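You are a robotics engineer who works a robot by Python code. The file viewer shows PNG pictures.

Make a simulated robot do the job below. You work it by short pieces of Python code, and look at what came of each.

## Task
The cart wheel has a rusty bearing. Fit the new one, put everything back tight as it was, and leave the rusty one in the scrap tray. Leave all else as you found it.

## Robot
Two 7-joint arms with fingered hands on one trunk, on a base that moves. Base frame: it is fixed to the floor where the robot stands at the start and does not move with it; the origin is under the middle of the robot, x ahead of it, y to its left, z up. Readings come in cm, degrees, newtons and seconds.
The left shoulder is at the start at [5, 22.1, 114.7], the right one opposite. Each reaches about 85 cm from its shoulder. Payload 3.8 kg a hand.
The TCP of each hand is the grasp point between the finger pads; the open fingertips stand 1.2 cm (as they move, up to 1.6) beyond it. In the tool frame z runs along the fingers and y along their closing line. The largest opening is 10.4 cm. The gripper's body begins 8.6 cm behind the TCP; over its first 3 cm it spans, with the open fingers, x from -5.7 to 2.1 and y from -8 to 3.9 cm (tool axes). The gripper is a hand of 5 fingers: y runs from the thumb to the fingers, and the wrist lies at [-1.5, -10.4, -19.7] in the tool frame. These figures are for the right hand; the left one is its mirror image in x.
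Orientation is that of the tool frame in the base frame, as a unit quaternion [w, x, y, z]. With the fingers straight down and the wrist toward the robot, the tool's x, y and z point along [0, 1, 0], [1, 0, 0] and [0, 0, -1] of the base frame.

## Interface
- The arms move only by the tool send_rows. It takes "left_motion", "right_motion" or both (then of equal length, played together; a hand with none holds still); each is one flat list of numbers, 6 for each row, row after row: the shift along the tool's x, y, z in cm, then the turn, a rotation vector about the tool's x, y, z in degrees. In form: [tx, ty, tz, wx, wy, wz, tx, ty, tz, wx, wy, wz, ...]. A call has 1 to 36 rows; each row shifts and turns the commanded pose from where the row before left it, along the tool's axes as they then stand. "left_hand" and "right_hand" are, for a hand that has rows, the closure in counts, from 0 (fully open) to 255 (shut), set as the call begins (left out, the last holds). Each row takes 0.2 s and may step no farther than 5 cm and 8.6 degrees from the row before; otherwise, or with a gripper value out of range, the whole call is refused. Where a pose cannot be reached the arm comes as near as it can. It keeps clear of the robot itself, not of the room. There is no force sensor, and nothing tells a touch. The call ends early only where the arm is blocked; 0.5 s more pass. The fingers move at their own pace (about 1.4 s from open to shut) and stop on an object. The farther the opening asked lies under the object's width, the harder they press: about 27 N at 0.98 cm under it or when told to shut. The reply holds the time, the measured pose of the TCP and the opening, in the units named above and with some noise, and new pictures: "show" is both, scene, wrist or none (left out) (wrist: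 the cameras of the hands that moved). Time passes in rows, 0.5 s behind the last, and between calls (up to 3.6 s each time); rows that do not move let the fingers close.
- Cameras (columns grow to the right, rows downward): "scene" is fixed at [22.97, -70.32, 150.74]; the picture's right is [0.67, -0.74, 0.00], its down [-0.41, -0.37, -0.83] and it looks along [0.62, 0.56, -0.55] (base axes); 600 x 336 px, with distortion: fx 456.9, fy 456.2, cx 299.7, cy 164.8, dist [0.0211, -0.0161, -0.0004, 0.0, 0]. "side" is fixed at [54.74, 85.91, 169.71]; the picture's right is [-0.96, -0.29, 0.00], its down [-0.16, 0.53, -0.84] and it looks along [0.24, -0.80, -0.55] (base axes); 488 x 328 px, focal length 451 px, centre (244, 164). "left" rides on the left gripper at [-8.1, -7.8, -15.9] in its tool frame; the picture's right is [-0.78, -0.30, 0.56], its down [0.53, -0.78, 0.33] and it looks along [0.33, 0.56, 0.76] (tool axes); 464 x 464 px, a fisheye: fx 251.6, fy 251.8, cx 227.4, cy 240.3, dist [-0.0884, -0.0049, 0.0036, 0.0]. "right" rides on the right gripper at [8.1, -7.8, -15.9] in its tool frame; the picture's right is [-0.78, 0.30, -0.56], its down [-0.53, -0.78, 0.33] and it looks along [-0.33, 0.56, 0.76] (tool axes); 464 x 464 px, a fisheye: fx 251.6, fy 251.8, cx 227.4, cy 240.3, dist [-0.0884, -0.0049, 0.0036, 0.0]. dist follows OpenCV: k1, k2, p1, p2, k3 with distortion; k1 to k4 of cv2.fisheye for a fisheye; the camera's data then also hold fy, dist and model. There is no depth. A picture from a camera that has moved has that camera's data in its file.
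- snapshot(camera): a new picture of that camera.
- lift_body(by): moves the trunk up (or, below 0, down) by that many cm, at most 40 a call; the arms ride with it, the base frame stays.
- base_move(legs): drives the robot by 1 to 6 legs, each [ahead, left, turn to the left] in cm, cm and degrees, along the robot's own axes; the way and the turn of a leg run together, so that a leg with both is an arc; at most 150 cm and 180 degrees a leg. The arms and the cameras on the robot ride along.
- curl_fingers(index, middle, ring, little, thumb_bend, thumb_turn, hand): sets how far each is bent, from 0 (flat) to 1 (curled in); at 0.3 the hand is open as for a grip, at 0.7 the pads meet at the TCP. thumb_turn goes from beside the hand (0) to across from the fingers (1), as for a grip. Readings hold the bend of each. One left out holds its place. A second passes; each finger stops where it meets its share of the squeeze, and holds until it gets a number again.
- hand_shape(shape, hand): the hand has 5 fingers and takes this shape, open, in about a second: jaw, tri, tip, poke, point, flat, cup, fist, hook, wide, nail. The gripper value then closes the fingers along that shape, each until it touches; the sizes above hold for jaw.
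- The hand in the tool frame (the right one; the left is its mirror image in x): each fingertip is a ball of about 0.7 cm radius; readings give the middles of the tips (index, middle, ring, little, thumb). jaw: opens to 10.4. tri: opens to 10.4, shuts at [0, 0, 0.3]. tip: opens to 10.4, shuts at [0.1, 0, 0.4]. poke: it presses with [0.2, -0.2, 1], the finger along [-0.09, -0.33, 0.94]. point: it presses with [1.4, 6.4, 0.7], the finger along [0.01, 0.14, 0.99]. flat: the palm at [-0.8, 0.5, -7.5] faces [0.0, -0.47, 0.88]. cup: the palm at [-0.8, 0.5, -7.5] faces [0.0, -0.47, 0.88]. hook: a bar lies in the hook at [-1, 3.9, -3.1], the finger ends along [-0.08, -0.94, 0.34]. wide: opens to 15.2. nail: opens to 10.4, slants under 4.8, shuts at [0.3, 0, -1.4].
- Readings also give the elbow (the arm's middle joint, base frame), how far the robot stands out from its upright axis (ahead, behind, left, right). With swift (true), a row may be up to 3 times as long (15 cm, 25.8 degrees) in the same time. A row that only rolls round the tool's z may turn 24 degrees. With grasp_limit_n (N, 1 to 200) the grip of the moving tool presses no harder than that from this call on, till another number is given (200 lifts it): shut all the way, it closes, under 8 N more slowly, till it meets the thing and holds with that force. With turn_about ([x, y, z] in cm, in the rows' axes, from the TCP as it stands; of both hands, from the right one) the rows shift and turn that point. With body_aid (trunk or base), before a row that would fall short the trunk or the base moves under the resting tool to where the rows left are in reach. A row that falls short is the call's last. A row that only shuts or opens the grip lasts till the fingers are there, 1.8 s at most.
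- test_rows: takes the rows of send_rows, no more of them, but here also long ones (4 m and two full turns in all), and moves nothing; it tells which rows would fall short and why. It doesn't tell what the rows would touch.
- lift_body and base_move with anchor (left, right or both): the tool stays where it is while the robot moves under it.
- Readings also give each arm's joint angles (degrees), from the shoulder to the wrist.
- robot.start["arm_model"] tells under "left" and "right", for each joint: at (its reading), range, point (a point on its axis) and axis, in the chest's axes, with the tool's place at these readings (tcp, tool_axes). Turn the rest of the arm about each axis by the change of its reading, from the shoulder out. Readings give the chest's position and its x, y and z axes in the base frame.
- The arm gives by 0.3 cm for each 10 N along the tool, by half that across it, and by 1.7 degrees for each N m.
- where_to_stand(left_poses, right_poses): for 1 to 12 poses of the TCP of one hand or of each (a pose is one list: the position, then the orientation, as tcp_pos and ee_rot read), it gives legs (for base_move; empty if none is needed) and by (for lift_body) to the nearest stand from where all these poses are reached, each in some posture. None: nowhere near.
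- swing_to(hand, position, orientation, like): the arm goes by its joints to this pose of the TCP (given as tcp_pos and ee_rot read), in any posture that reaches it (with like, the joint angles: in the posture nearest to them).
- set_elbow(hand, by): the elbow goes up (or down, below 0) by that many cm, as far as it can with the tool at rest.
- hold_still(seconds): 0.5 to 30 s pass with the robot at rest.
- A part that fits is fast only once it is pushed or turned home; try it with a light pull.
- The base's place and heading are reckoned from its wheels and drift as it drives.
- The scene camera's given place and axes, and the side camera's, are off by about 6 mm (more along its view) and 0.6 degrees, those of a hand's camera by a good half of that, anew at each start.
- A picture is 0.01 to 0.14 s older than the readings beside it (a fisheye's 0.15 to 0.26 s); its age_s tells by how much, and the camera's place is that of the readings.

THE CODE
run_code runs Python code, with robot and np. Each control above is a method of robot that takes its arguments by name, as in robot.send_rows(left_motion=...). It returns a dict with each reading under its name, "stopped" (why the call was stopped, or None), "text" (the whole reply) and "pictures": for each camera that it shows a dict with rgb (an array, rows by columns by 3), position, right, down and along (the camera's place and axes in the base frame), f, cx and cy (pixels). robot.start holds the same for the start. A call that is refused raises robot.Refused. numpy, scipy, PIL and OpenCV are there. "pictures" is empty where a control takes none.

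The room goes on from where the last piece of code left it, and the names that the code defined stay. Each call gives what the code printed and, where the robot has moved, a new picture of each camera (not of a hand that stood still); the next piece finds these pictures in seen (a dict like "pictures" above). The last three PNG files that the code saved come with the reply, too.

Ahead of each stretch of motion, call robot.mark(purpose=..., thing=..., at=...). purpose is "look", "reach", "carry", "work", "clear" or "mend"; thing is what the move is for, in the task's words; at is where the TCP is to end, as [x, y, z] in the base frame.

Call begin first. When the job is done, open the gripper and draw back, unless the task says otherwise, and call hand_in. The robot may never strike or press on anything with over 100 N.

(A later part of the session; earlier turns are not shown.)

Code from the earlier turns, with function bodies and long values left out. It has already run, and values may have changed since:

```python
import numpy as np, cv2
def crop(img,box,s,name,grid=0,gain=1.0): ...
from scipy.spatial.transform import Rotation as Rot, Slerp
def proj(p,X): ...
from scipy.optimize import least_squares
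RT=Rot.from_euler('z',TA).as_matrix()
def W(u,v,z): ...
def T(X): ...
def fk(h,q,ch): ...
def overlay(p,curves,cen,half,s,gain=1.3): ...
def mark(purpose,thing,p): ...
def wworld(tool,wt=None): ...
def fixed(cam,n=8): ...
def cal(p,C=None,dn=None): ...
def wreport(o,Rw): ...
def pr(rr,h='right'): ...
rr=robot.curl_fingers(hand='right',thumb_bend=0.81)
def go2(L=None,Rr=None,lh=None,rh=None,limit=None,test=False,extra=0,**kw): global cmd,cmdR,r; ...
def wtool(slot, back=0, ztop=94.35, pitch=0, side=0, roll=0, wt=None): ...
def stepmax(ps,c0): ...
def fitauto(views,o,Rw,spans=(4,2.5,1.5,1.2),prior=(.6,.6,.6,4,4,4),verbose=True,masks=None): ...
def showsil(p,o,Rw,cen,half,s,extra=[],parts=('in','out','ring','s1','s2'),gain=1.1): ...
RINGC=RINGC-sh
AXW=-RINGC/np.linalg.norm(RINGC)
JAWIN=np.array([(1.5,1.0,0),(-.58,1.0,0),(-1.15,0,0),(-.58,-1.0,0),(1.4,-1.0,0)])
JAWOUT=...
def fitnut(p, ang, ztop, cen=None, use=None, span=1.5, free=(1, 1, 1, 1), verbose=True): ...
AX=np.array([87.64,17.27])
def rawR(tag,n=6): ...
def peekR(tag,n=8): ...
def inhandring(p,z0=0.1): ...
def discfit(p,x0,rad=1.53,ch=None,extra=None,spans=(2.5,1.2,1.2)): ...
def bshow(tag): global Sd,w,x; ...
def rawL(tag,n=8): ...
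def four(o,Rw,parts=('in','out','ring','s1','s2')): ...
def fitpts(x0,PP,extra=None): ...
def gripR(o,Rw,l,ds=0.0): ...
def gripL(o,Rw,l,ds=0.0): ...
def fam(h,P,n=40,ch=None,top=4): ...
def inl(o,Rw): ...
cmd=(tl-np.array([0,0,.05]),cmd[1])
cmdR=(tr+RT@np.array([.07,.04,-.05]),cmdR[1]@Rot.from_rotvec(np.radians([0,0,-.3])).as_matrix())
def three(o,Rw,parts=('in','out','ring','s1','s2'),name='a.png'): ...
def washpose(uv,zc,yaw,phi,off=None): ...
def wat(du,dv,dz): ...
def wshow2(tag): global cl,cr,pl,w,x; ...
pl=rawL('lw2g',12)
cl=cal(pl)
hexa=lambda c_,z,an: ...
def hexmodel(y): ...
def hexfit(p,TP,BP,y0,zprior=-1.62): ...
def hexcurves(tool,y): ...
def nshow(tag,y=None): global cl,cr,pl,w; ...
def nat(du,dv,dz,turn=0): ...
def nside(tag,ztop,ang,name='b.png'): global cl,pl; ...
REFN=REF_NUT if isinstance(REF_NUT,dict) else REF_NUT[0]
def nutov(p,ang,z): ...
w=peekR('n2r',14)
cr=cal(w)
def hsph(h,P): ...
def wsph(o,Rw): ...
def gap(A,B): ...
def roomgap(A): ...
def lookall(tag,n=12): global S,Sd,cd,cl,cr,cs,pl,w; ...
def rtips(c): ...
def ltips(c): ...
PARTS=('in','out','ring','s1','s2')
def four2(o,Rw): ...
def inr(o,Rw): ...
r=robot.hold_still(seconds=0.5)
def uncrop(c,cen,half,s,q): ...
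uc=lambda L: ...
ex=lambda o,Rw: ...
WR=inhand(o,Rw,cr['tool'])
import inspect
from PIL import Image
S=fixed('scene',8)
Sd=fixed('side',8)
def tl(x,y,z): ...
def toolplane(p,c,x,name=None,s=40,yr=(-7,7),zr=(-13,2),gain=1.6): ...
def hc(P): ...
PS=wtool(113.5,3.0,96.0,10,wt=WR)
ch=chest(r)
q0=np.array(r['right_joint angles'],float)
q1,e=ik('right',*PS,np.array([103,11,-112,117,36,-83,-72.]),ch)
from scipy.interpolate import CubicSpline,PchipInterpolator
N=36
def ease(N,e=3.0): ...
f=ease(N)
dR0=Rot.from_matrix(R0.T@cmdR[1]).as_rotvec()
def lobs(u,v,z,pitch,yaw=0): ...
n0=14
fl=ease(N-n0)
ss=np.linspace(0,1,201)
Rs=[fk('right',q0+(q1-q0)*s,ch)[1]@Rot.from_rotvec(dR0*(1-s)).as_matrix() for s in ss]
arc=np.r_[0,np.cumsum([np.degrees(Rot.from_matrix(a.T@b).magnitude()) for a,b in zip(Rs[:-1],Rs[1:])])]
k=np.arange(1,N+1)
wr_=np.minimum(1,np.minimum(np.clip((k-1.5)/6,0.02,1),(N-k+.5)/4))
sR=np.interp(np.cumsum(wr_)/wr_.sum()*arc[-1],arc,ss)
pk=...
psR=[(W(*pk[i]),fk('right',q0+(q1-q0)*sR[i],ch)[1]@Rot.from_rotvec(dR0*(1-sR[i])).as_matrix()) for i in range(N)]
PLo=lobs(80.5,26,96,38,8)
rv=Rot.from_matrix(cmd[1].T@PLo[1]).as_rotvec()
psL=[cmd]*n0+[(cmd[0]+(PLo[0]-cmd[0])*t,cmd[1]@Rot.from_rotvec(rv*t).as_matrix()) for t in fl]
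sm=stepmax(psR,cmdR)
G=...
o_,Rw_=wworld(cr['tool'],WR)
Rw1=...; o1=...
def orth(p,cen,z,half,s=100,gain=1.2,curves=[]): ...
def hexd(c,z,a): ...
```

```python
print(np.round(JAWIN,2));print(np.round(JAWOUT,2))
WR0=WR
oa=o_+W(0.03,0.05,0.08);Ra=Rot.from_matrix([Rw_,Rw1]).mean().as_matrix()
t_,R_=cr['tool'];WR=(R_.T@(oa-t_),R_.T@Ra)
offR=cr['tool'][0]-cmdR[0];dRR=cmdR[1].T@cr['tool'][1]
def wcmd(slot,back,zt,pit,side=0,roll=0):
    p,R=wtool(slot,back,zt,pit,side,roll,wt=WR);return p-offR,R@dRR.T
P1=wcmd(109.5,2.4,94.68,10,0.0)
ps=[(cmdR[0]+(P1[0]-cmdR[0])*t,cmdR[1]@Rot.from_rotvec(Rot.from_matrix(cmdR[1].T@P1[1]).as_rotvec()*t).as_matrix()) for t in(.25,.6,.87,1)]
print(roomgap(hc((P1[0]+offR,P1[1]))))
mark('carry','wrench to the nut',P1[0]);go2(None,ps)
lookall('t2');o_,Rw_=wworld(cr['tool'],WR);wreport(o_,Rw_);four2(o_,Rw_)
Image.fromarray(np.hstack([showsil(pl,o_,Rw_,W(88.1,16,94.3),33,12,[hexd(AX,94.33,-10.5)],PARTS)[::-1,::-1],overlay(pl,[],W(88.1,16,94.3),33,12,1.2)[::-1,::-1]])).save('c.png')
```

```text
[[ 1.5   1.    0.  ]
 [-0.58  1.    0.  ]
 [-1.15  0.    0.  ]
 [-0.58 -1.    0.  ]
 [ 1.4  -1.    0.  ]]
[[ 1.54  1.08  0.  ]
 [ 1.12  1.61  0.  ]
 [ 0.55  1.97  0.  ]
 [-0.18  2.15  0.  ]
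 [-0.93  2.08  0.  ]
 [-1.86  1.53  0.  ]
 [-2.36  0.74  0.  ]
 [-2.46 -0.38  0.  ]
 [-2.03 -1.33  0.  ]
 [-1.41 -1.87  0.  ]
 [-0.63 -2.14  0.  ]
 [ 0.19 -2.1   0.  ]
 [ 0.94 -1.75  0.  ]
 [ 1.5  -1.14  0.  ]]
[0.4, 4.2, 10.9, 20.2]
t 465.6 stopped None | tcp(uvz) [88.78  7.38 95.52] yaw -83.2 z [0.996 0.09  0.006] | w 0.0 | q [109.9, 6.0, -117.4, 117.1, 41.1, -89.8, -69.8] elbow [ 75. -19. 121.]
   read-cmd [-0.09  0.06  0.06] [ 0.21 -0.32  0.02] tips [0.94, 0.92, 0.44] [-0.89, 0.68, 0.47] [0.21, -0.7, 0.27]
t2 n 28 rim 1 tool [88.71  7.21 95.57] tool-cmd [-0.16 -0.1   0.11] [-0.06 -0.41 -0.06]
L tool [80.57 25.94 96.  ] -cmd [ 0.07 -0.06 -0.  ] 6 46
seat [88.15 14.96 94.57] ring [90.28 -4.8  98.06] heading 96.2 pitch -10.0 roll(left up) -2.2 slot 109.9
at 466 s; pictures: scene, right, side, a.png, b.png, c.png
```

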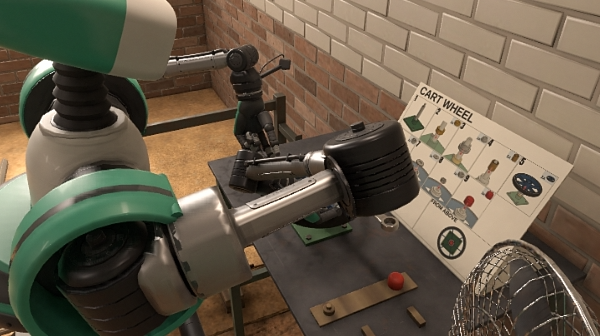

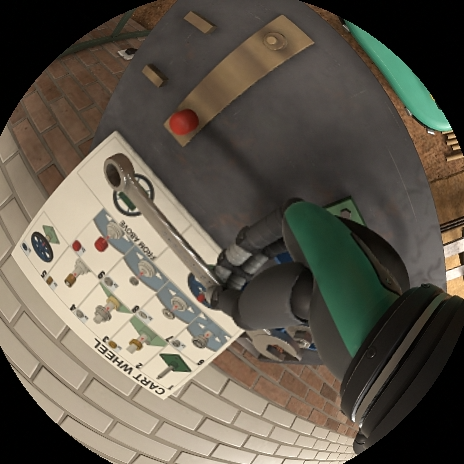

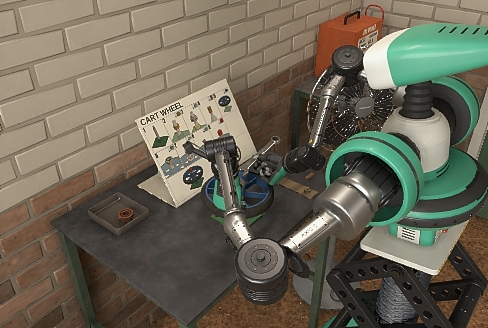

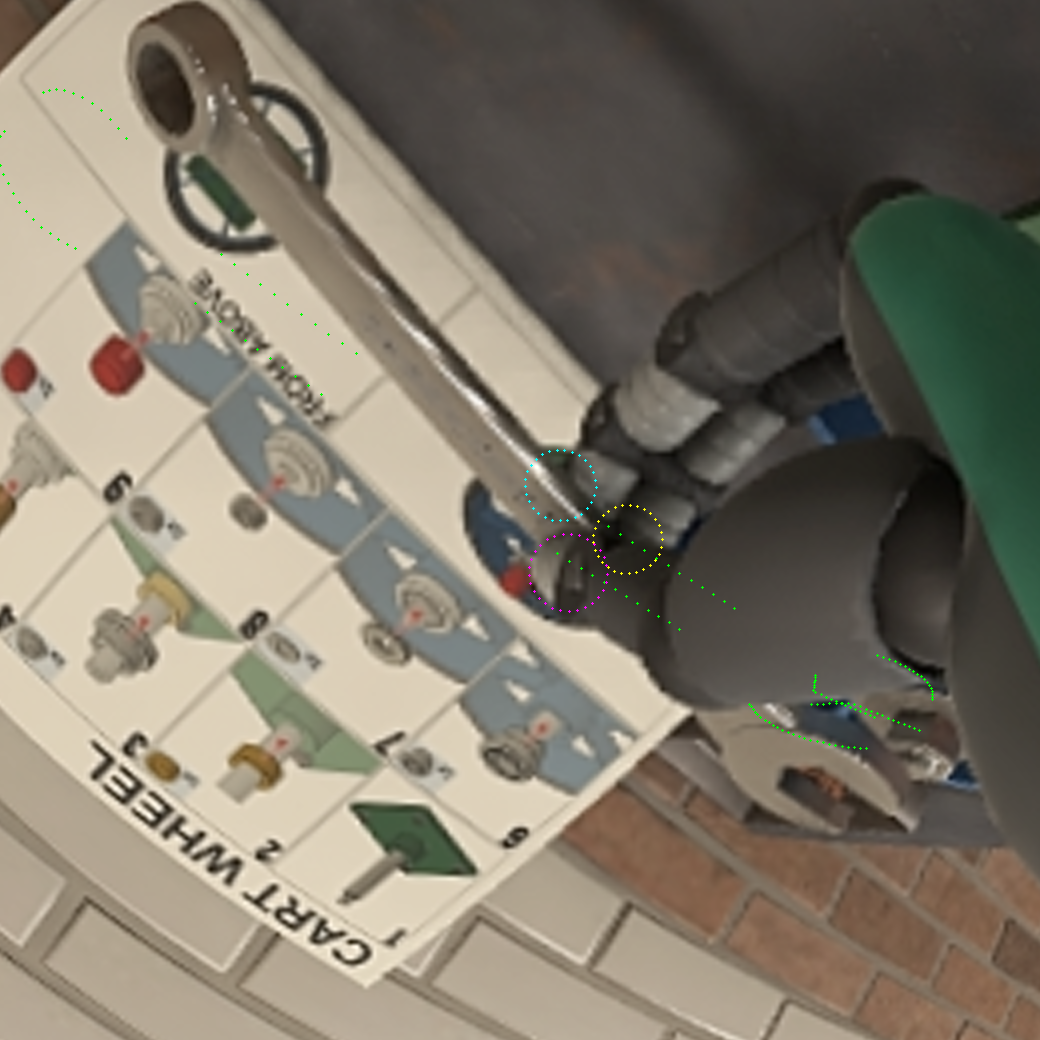

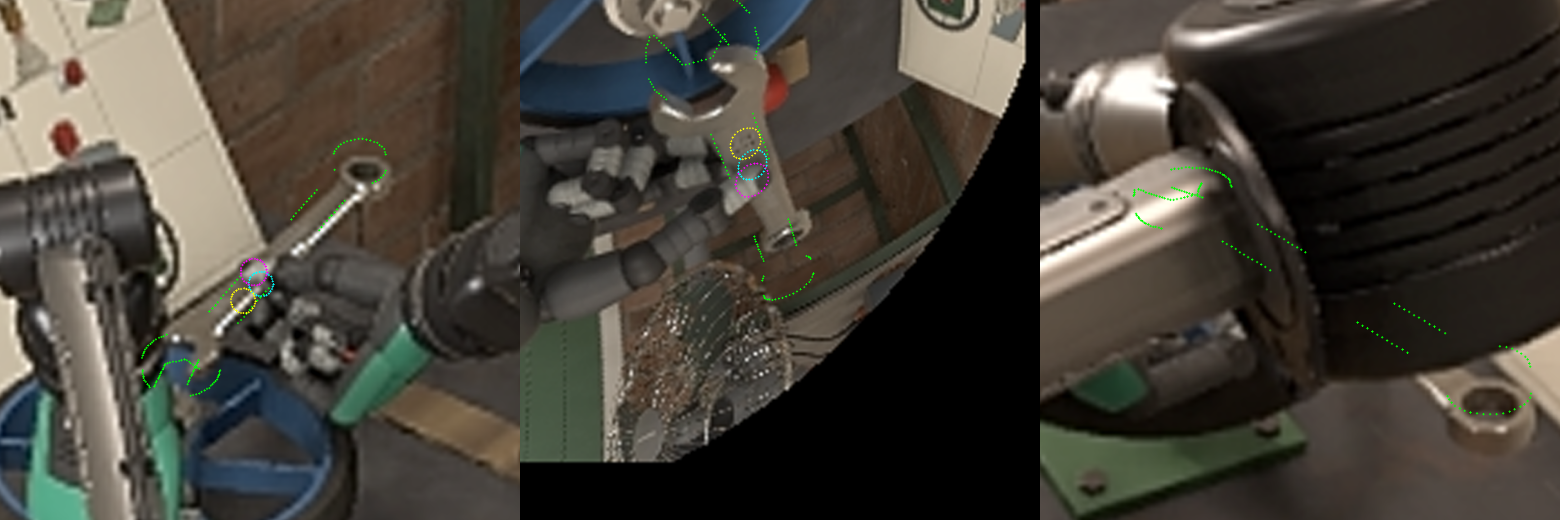

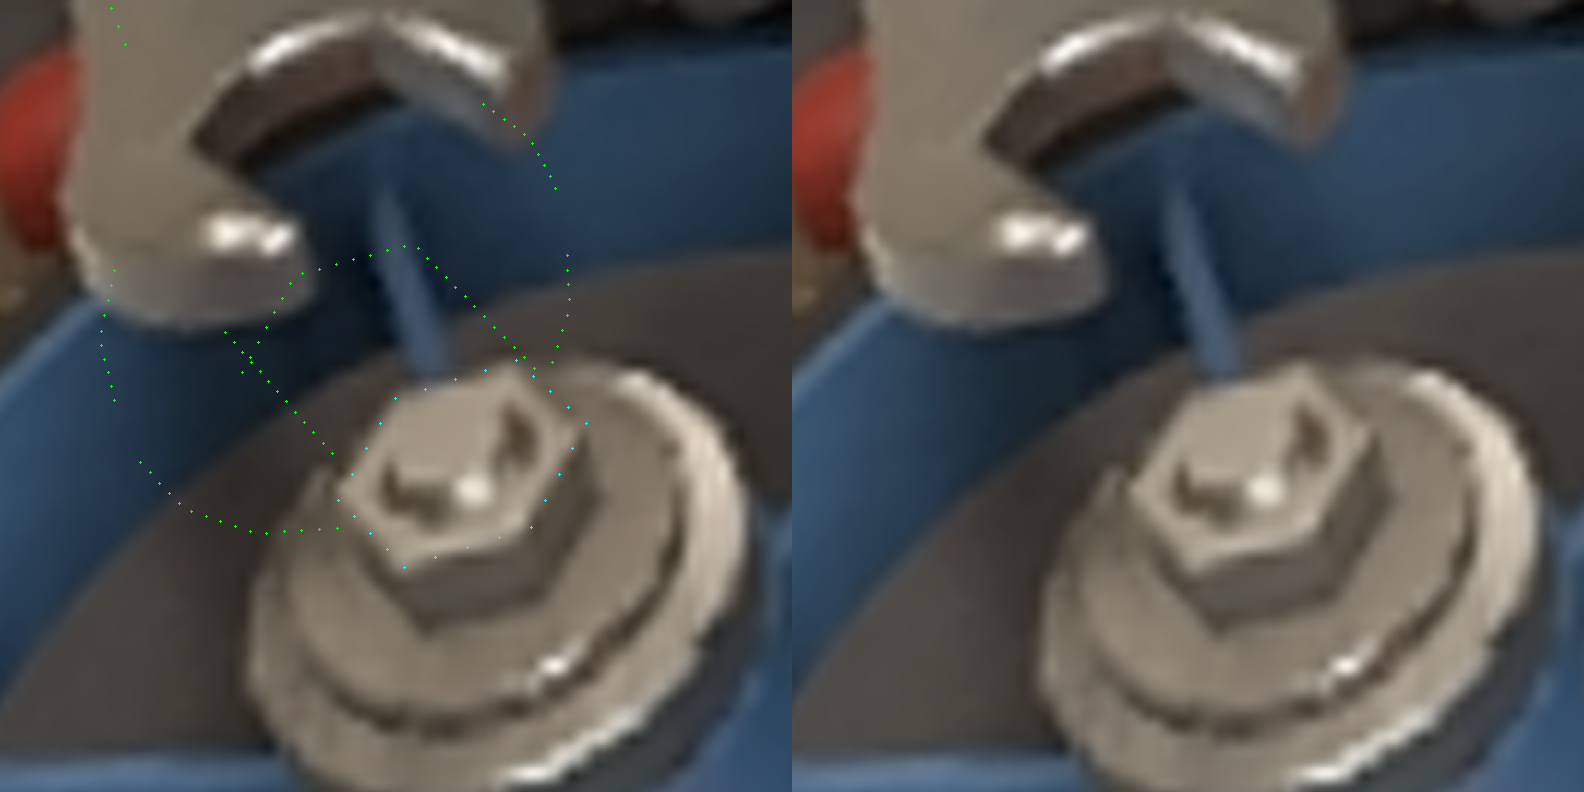

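```python
w_prev=w;pl_prev=pl
lookall('t3');print(w['r']['time_s'] if 'r' in w else None)
print(np.abs(w['rgb'].astype(float)-w_prev['rgb']).mean(),np.abs(pl['rgb'].astype(float)-pl_prev['rgb']).mean())
t_,R_=cr['tool']
def wrot(ang,ax,o,Rw,piv):
    Rr=Rot.from_rotvec(np.radians(ang)*np.array(ax)).as_matrix();return piv+Rr@(o-piv),Rr@Rw
o2,Rw2=wrot(16,R_[:,2],o_,Rw_,t_)
o2,Rw2=fitauto([(w,('ring','s1','s2'),.5),(pl,('in','out','ring','s1','s2'),.4),(Sd,('ring','s1','s2'),.4)],o2,Rw2,spans=(8,6,4,2.5,1.5),prior=(.3,.3,.3,5,5,5))[:2]
wreport(o2,Rw2);inr(o2,Rw2);four2(o2,Rw2)
rr=robot.snapshot(camera='right');print(rr['time_s'],rr['right_fingertips'],rr['right_bend'],rr['right_grip_width'])
```

```text
t3 n 28 rim 1 tool [88.71  7.21 95.57] tool-cmd [-0.16 -0.1   0.11] [-0.06 -0.41 -0.06]
L tool [80.57 25.93 96.  ] -cmd [ 0.07 -0.07 -0.  ] 6 46
465.6
1.2737440546967895 1.3914626065200157
res [{np.str_('s2'): 0.51, np.str_('s1'): 0.86, np.str_('ring'): 0.3}, {np.str_('in'): 0.22, np.str_('ring'): 0.45, np.str_('out'): 0.34, np.str_('s2'): 0.74, np.str_('s1'): 0.11}, {np.str_('s2'): 0.53, np.str_('s1'): 0.82, np.str_('ring'): 0.62}]
seat [87.93 14.71 96.66] ring [90.89 -5.13 94.44] heading 98.5 pitch 6.3 roll(left up) -3.2 slot 112.1
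  Rtip 0 l 11.36 s 0.01 n -0.41  Rtip 1 l 13.17 s -0.11 n -0.79  Rtip 4 l 12.59 s 0.05 n 0.88
Traceback (most recent call last):
  File "code241", line 10, in <module>
    rr=robot.snapshot(camera='right');print(rr['time_s'],rr['right_fingertips'],rr['right_bend'],rr['right_grip_width'])
                                            ~~^^^^^^^^^^
KeyError: 'time_s'
at 466 s; pictures: a.png, b.png
```

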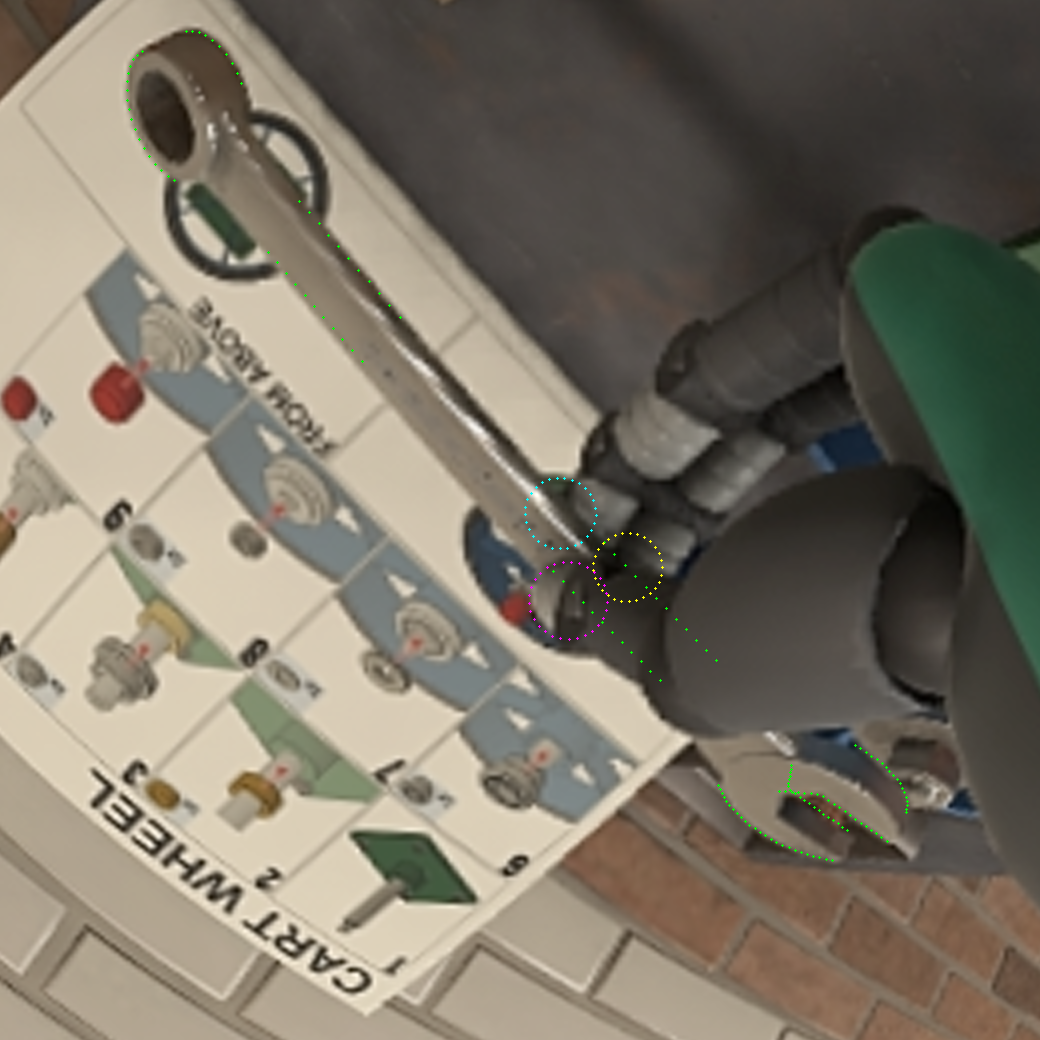

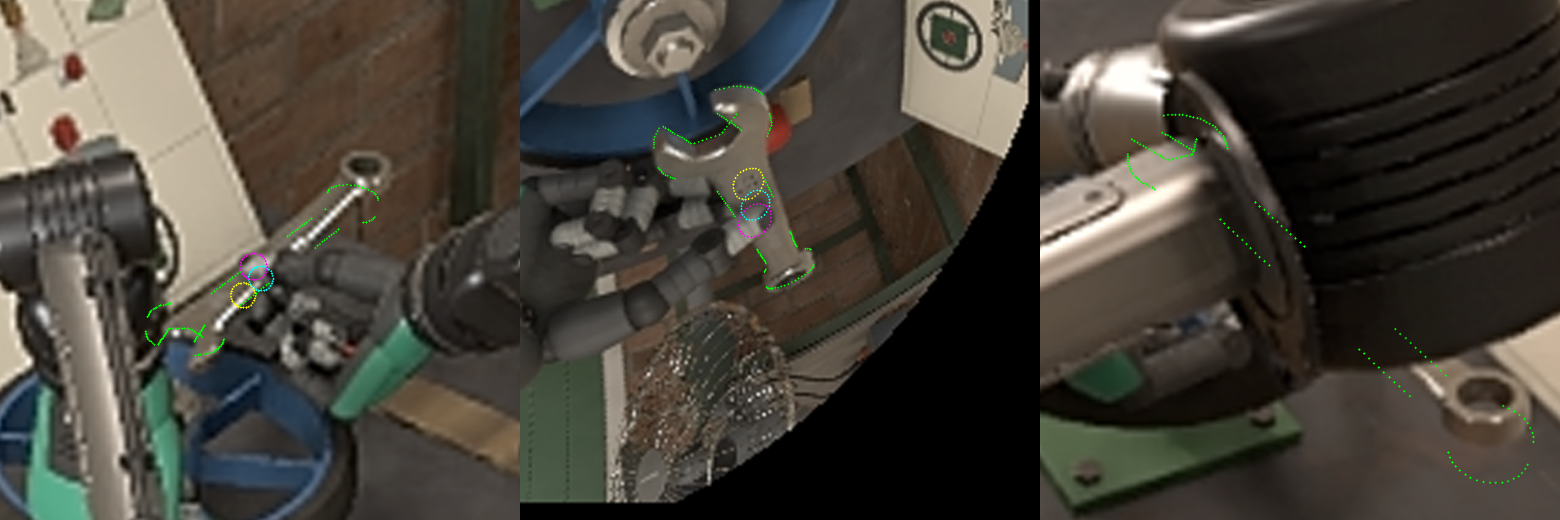

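```python
print([round(p['age_s'],2) for p in (w,pl,Sd,S)])
o3,Rw3=wrot(8,R_[:,2],o_,Rw_,t_)
o3,Rw3=fitauto([(S,('ring',),.4),(Sd,('ring','s1','s2'),.4)],o3,Rw3,spans=(4,2.5,1.5),prior=(.2,.2,.2,5,5,5))[:2];wreport(o3,Rw3)
r=robot.hold_still(seconds=1.0);pr(r)
lookall('t4');o_,Rw_=wworld(cr['tool'],WR);wreport(o_,Rw_);four2(o_,Rw_)
Image.fromarray(np.hstack([showsil(pl,o_,Rw_,W(88.1,16,94.3),33,12,[hexd(AX,94.33,-10.5)],PARTS)[::-1,::-1],overlay(pl,[],W(88.1,16,94.3),33,12,1.2)[::-1,::-1]])).save('c.png')
```

```text
[0.21, 0.17, 0.04, 0.05]
res [{np.str_('ring'): 0.16}, {np.str_('s2'): 0.55, np.str_('s1'): 0.01, np.str_('ring'): 0.23}]
seat [88.25 14.89 96.1 ] ring [90.38 -5.18 96.44] heading 96.0 pitch -1.0 roll(left up) -5.7 slot 109.5
466.6 tri 0.0 [0.7, 0.7, 1.0, 1.0, 0.7, 1.0] [[0.82, 0.81, 0.28], [-0.71, 0.63, 0.38], [-2.56, -0.44, -6.55], [-3.66, -0.52, -6.98], [0.1, -0.83, 0.28]]
t4 n 28 rim 1 tool [88.74  7.22 95.59] tool-cmd [-0.13 -0.09  0.12] [-0.07 -0.17 -0.06]
L tool [80.58 25.94 95.99] -cmd [ 0.08 -0.06 -0.01] 6 46
seat [88.22 14.98 94.58] ring [90.26 -4.8  98.07] heading 95.9 pitch -10.0 roll(left up) -2.2 slot 109.7
at 467 s; pictures: scene, side, a.png, b.png, c.png
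```

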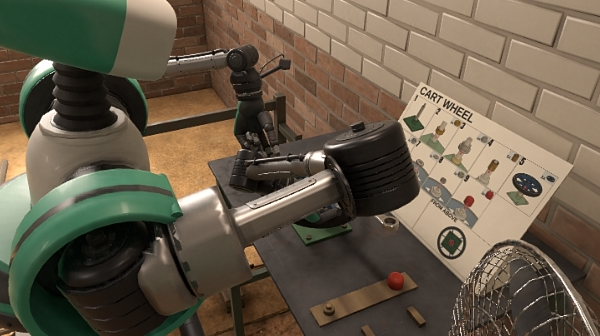

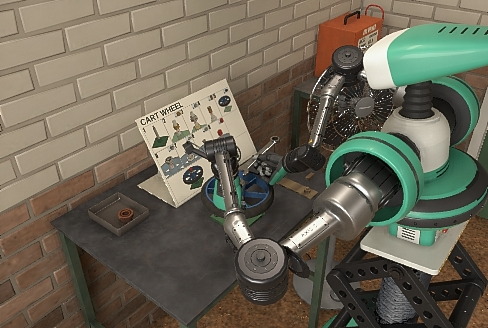

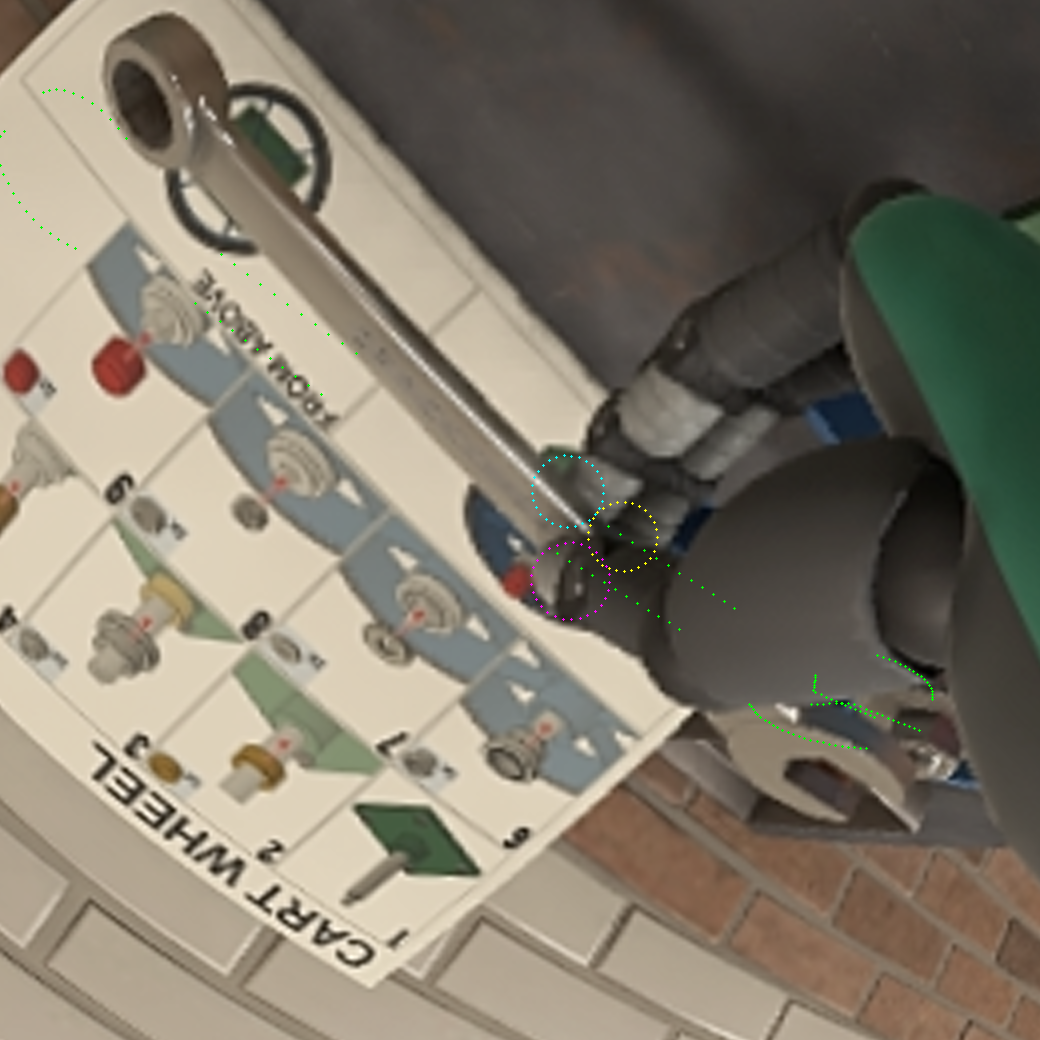

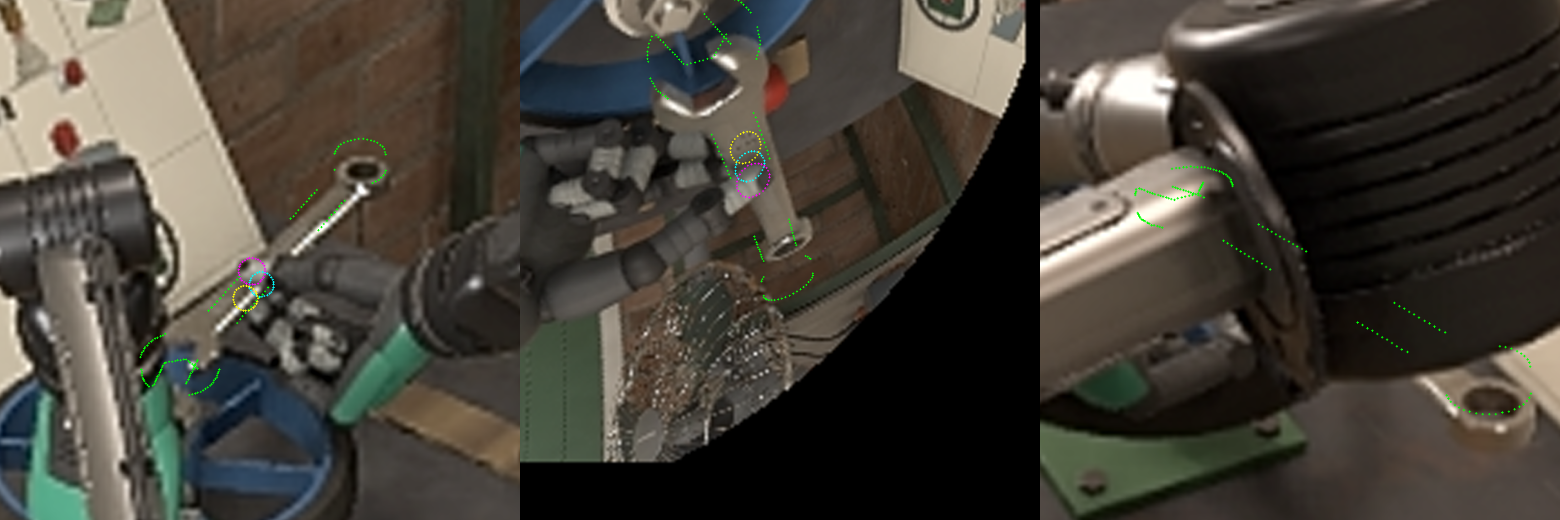

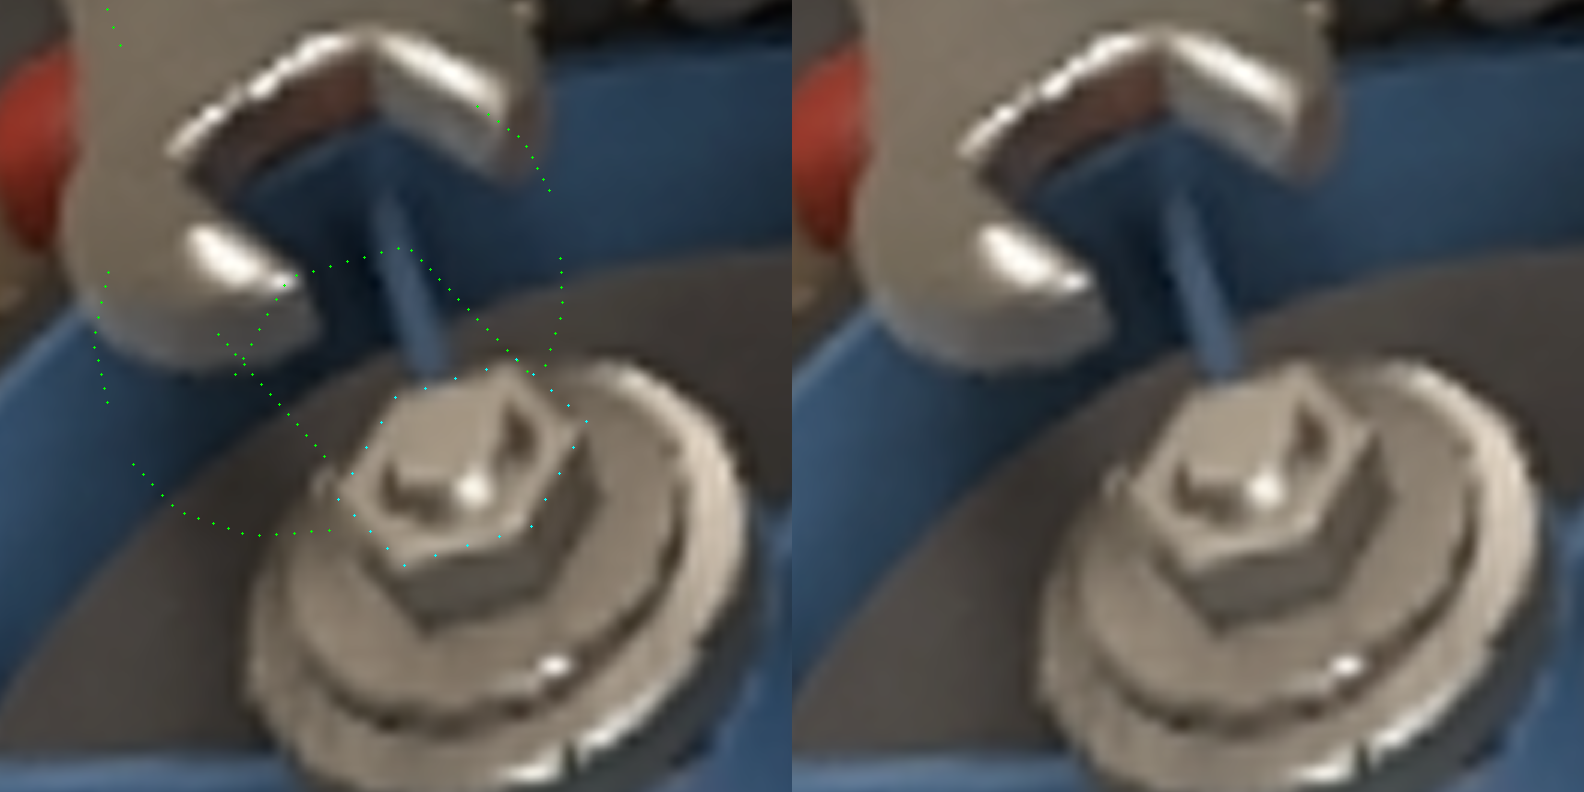

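```python
print([round(p['age_s'],2) for p in (w,pl,Sd,S)])
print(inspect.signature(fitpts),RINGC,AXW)
ringT=o2+Rw2@RINGC
def cropat(p,X,half,s,gain=1.3):
    uv=proj(cal(p),X[None])[0];x0,y0=int(uv[0]-half),int(uv[1]-half);return crop(p['rgb'],(x0,y0,x0+2*half,y0+2*half),s,None,grid=10,gain=gain)
Image.fromarray(np.vstack([np.hstack([cropat(p,ringT,25,9) for p in (w,pl,Sd,S)]),np.hstack([cropat(p,o2,25,9) for p in (w,pl,Sd,S)])])).save('a.png')
```

```text
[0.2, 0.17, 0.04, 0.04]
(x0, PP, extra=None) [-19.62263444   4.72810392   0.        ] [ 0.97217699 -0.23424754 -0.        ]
at 467 s; pictures: a.png
```

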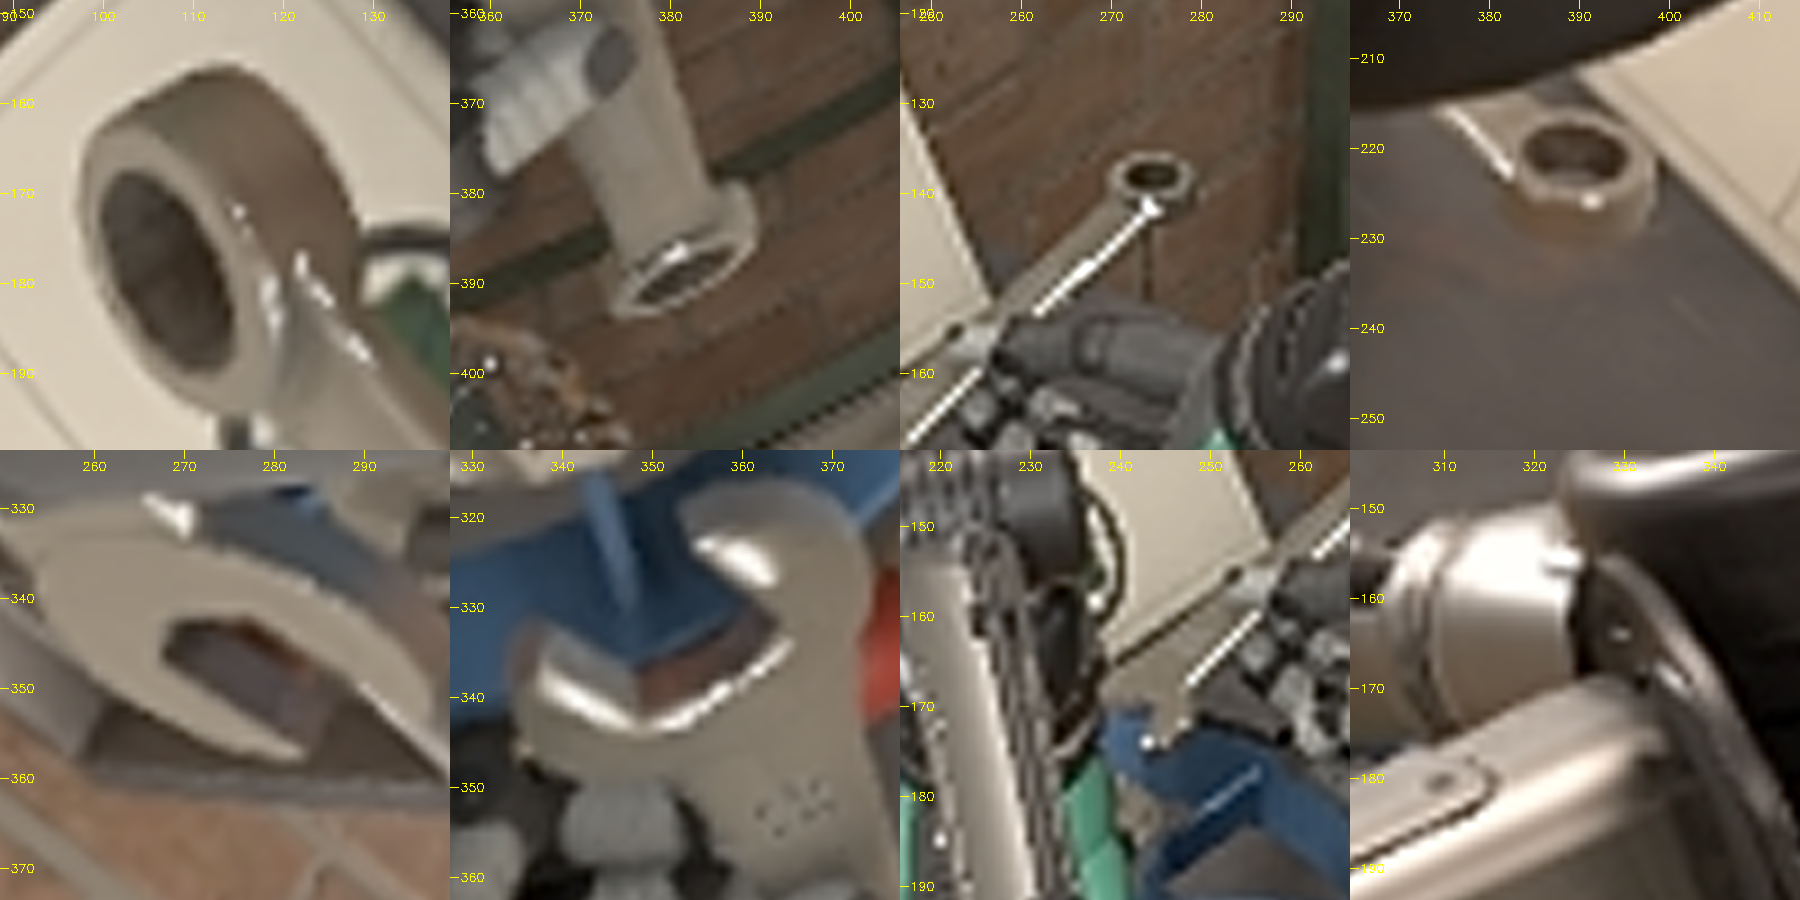

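```python
def tri2(obs,x0):
    s=least_squares(lambda x:np.concatenate([proj(cal(p),W(*x)[None])[0]-np.array(uv) for p,uv in obs]),x0);return s.x.round(2),s.fun.round(1)
ro={'w':(w,(107.3,178.8)),'l':(pl,(381.7,388.8)),'d':(Sd,(274.5,138.0)),'s':(S,(389.6,220.9))}
for ks in('wl','ds','wd','ws','ld','ls','wlds'):print(ks,*tri2([ro[k] for k in ks],[90,-5,95]))
print('tip +u',*tri2([(w,(283.5,357.7)),(pl,(354.3,323))],[88,16,96]))
print('tip -u',*tri2([(w,(298.5,359)),(pl,(337,338))],[88,16,96]),*tri2([(Sd,(243,174.3)),(pl,(337,338))],[88,16,96]))
print(T(cr['position']),T(cl['position']))
```

```text
wl [90.8  -5.15 95.28] [-0.1  0.  -0.3 -0.3]
ds [90.28 -5.29 96.83] [ 0.1  0.2  0.1 -0.1]
wd [89.95 -4.94 95.8 ] [-0.9  0.3  0.2  3.6]
ws [90.39 -4.97 95.63] [-0.7  1.5 -1.2  3.8]
ld [91.11 -6.66 95.1 ] [1.1 1.1 0.3 2.3]
ls [90.88 -4.41 95.81] [ 0.8  0.3 -0.6  0.4]
wlds [90.62 -5.03 95.55] [-1.1  1.8 -0.9  1.1 -1.3  3.6  0.   3.9]
tip +u [88.41 16.7  96.45] [ 0.3 -0.1  0.3  0.1]
tip -u [86.33 16.22 96.79] [-0.8  0.1 -0.9 -0.3] [86.35 15.56 96.21] [ 0.9 -2.3 -0.4 -0.8]
[ 73.35058989  -0.28309568 104.74964154] [ 87.4680939   34.32567015 111.74249267]
at 467 s; pictures: none, as the robot has not moved
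```

```python
tiles=[]
for dt in(0.6,0.75,0.9):
    r=robot.hold_still(seconds=dt);pr(r)
    w=rawR('s',3);w['dn']=w_prev['dn'];Sd=fixed('side',3);S=fixed('scene',3)
    print([round(p['age_s'],2) for p in (w,Sd,S)])
    tiles.append(np.hstack([cropat(w,ringT,45,4),cropat(Sd,ringT,20,9),cropat(S,ringT,20,9)]))
Image.fromarray(np.vstack(tiles)).save('a.png')
```

```text
467.2 tri 0.0 [0.69, 0.7, 1.0, 1.0, 0.7, 1.0] [[0.93, 0.76, 0.35], [-0.8, 0.7, 0.38], [-2.56, -0.44, -6.55], [-3.66, -0.52, -6.98], [-0.09, -0.69, 0.23]]
[0.2, 0.04, 0.04]
468.0 tri 0.0 [0.7, 0.7, 1.0, 1.0, 0.7, 1.0] [[0.93, 0.76, 0.35], [-0.8, 0.7, 0.38], [-2.56, -0.44, -6.55], [-3.66, -0.52, -6.98], [-0.09, -0.69, 0.23]]
[0.2, 0.03, 0.04]
468.9 tri 0.0 [0.7, 0.7, 1.0, 1.0, 0.7, 1.0] [[0.93, 0.76, 0.35], [-0.8, 0.7, 0.38], [-2.56, -0.44, -6.55], [-3.66, -0.52, -6.98], [-0.09, -0.69, 0.23]]
[0.2, 0.03, 0.04]
at 469 s; pictures: scene, side, a.png
```

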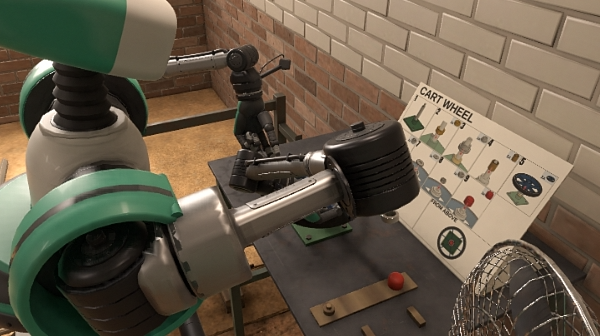

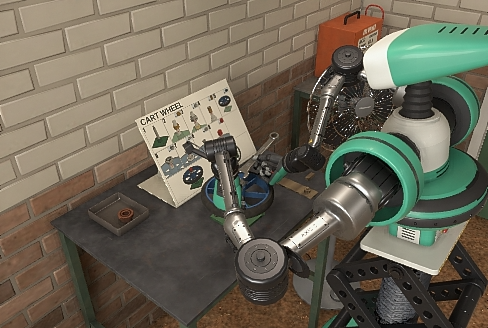

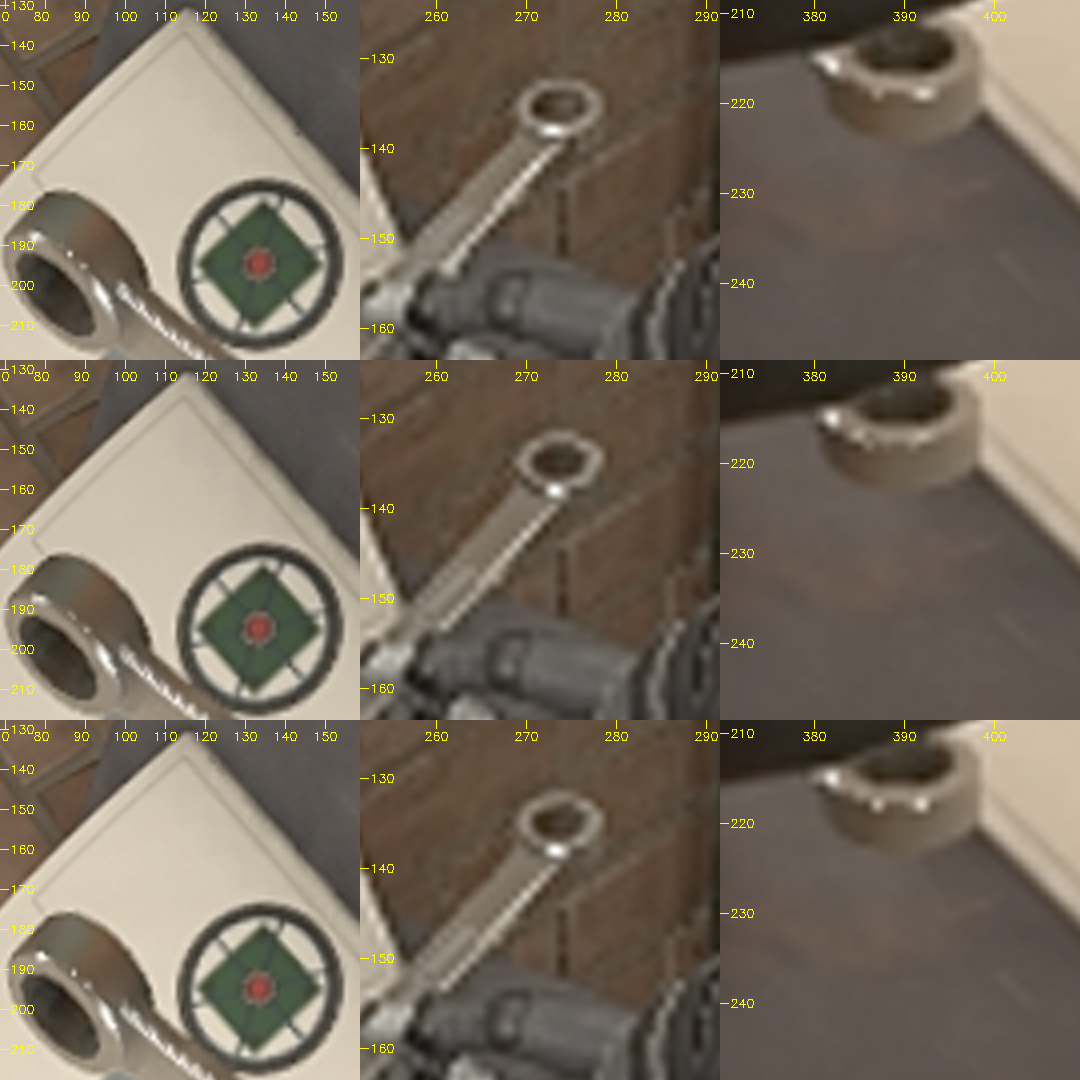

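```python
lookall('t5');o_,Rw_=wworld(cr['tool'],WR);wreport(o_,Rw_);inr(o_,Rw_);four2(o_,Rw_)
def jawpic(o,Rw,ang,name='c.png',cen=(88.1,16,94.3)):
    Image.fromarray(np.hstack([showsil(pl,o,Rw,W(*cen),33,12,[hexd(AX,94.33,ang)],PARTS)[::-1,::-1],overlay(pl,[],W(*cen),33,12,1.2)[::-1,::-1]])).save(name)
jawpic(o_,Rw_,-10.5)
```

```text
t5 n 28 rim 3 tool [88.74  7.22 95.58] tool-cmd [-0.12 -0.09  0.12] [-0.06 -0.17 -0.07]
L tool [80.58 25.94 95.99] -cmd [ 0.08 -0.06 -0.01] 6 46
seat [88.22 14.98 94.57] ring [90.27 -4.79 98.06] heading 95.9 pitch -10.0 roll(left up) -2.2 slot 109.7
  Rtip 0 l 11.38 s -0.01 n -0.67  Rtip 1 l 13.11 s -0.07 n -0.70  Rtip 4 l 12.48 s 0.03 n 0.73
at 469 s; pictures: a.png, b.png, c.png
```

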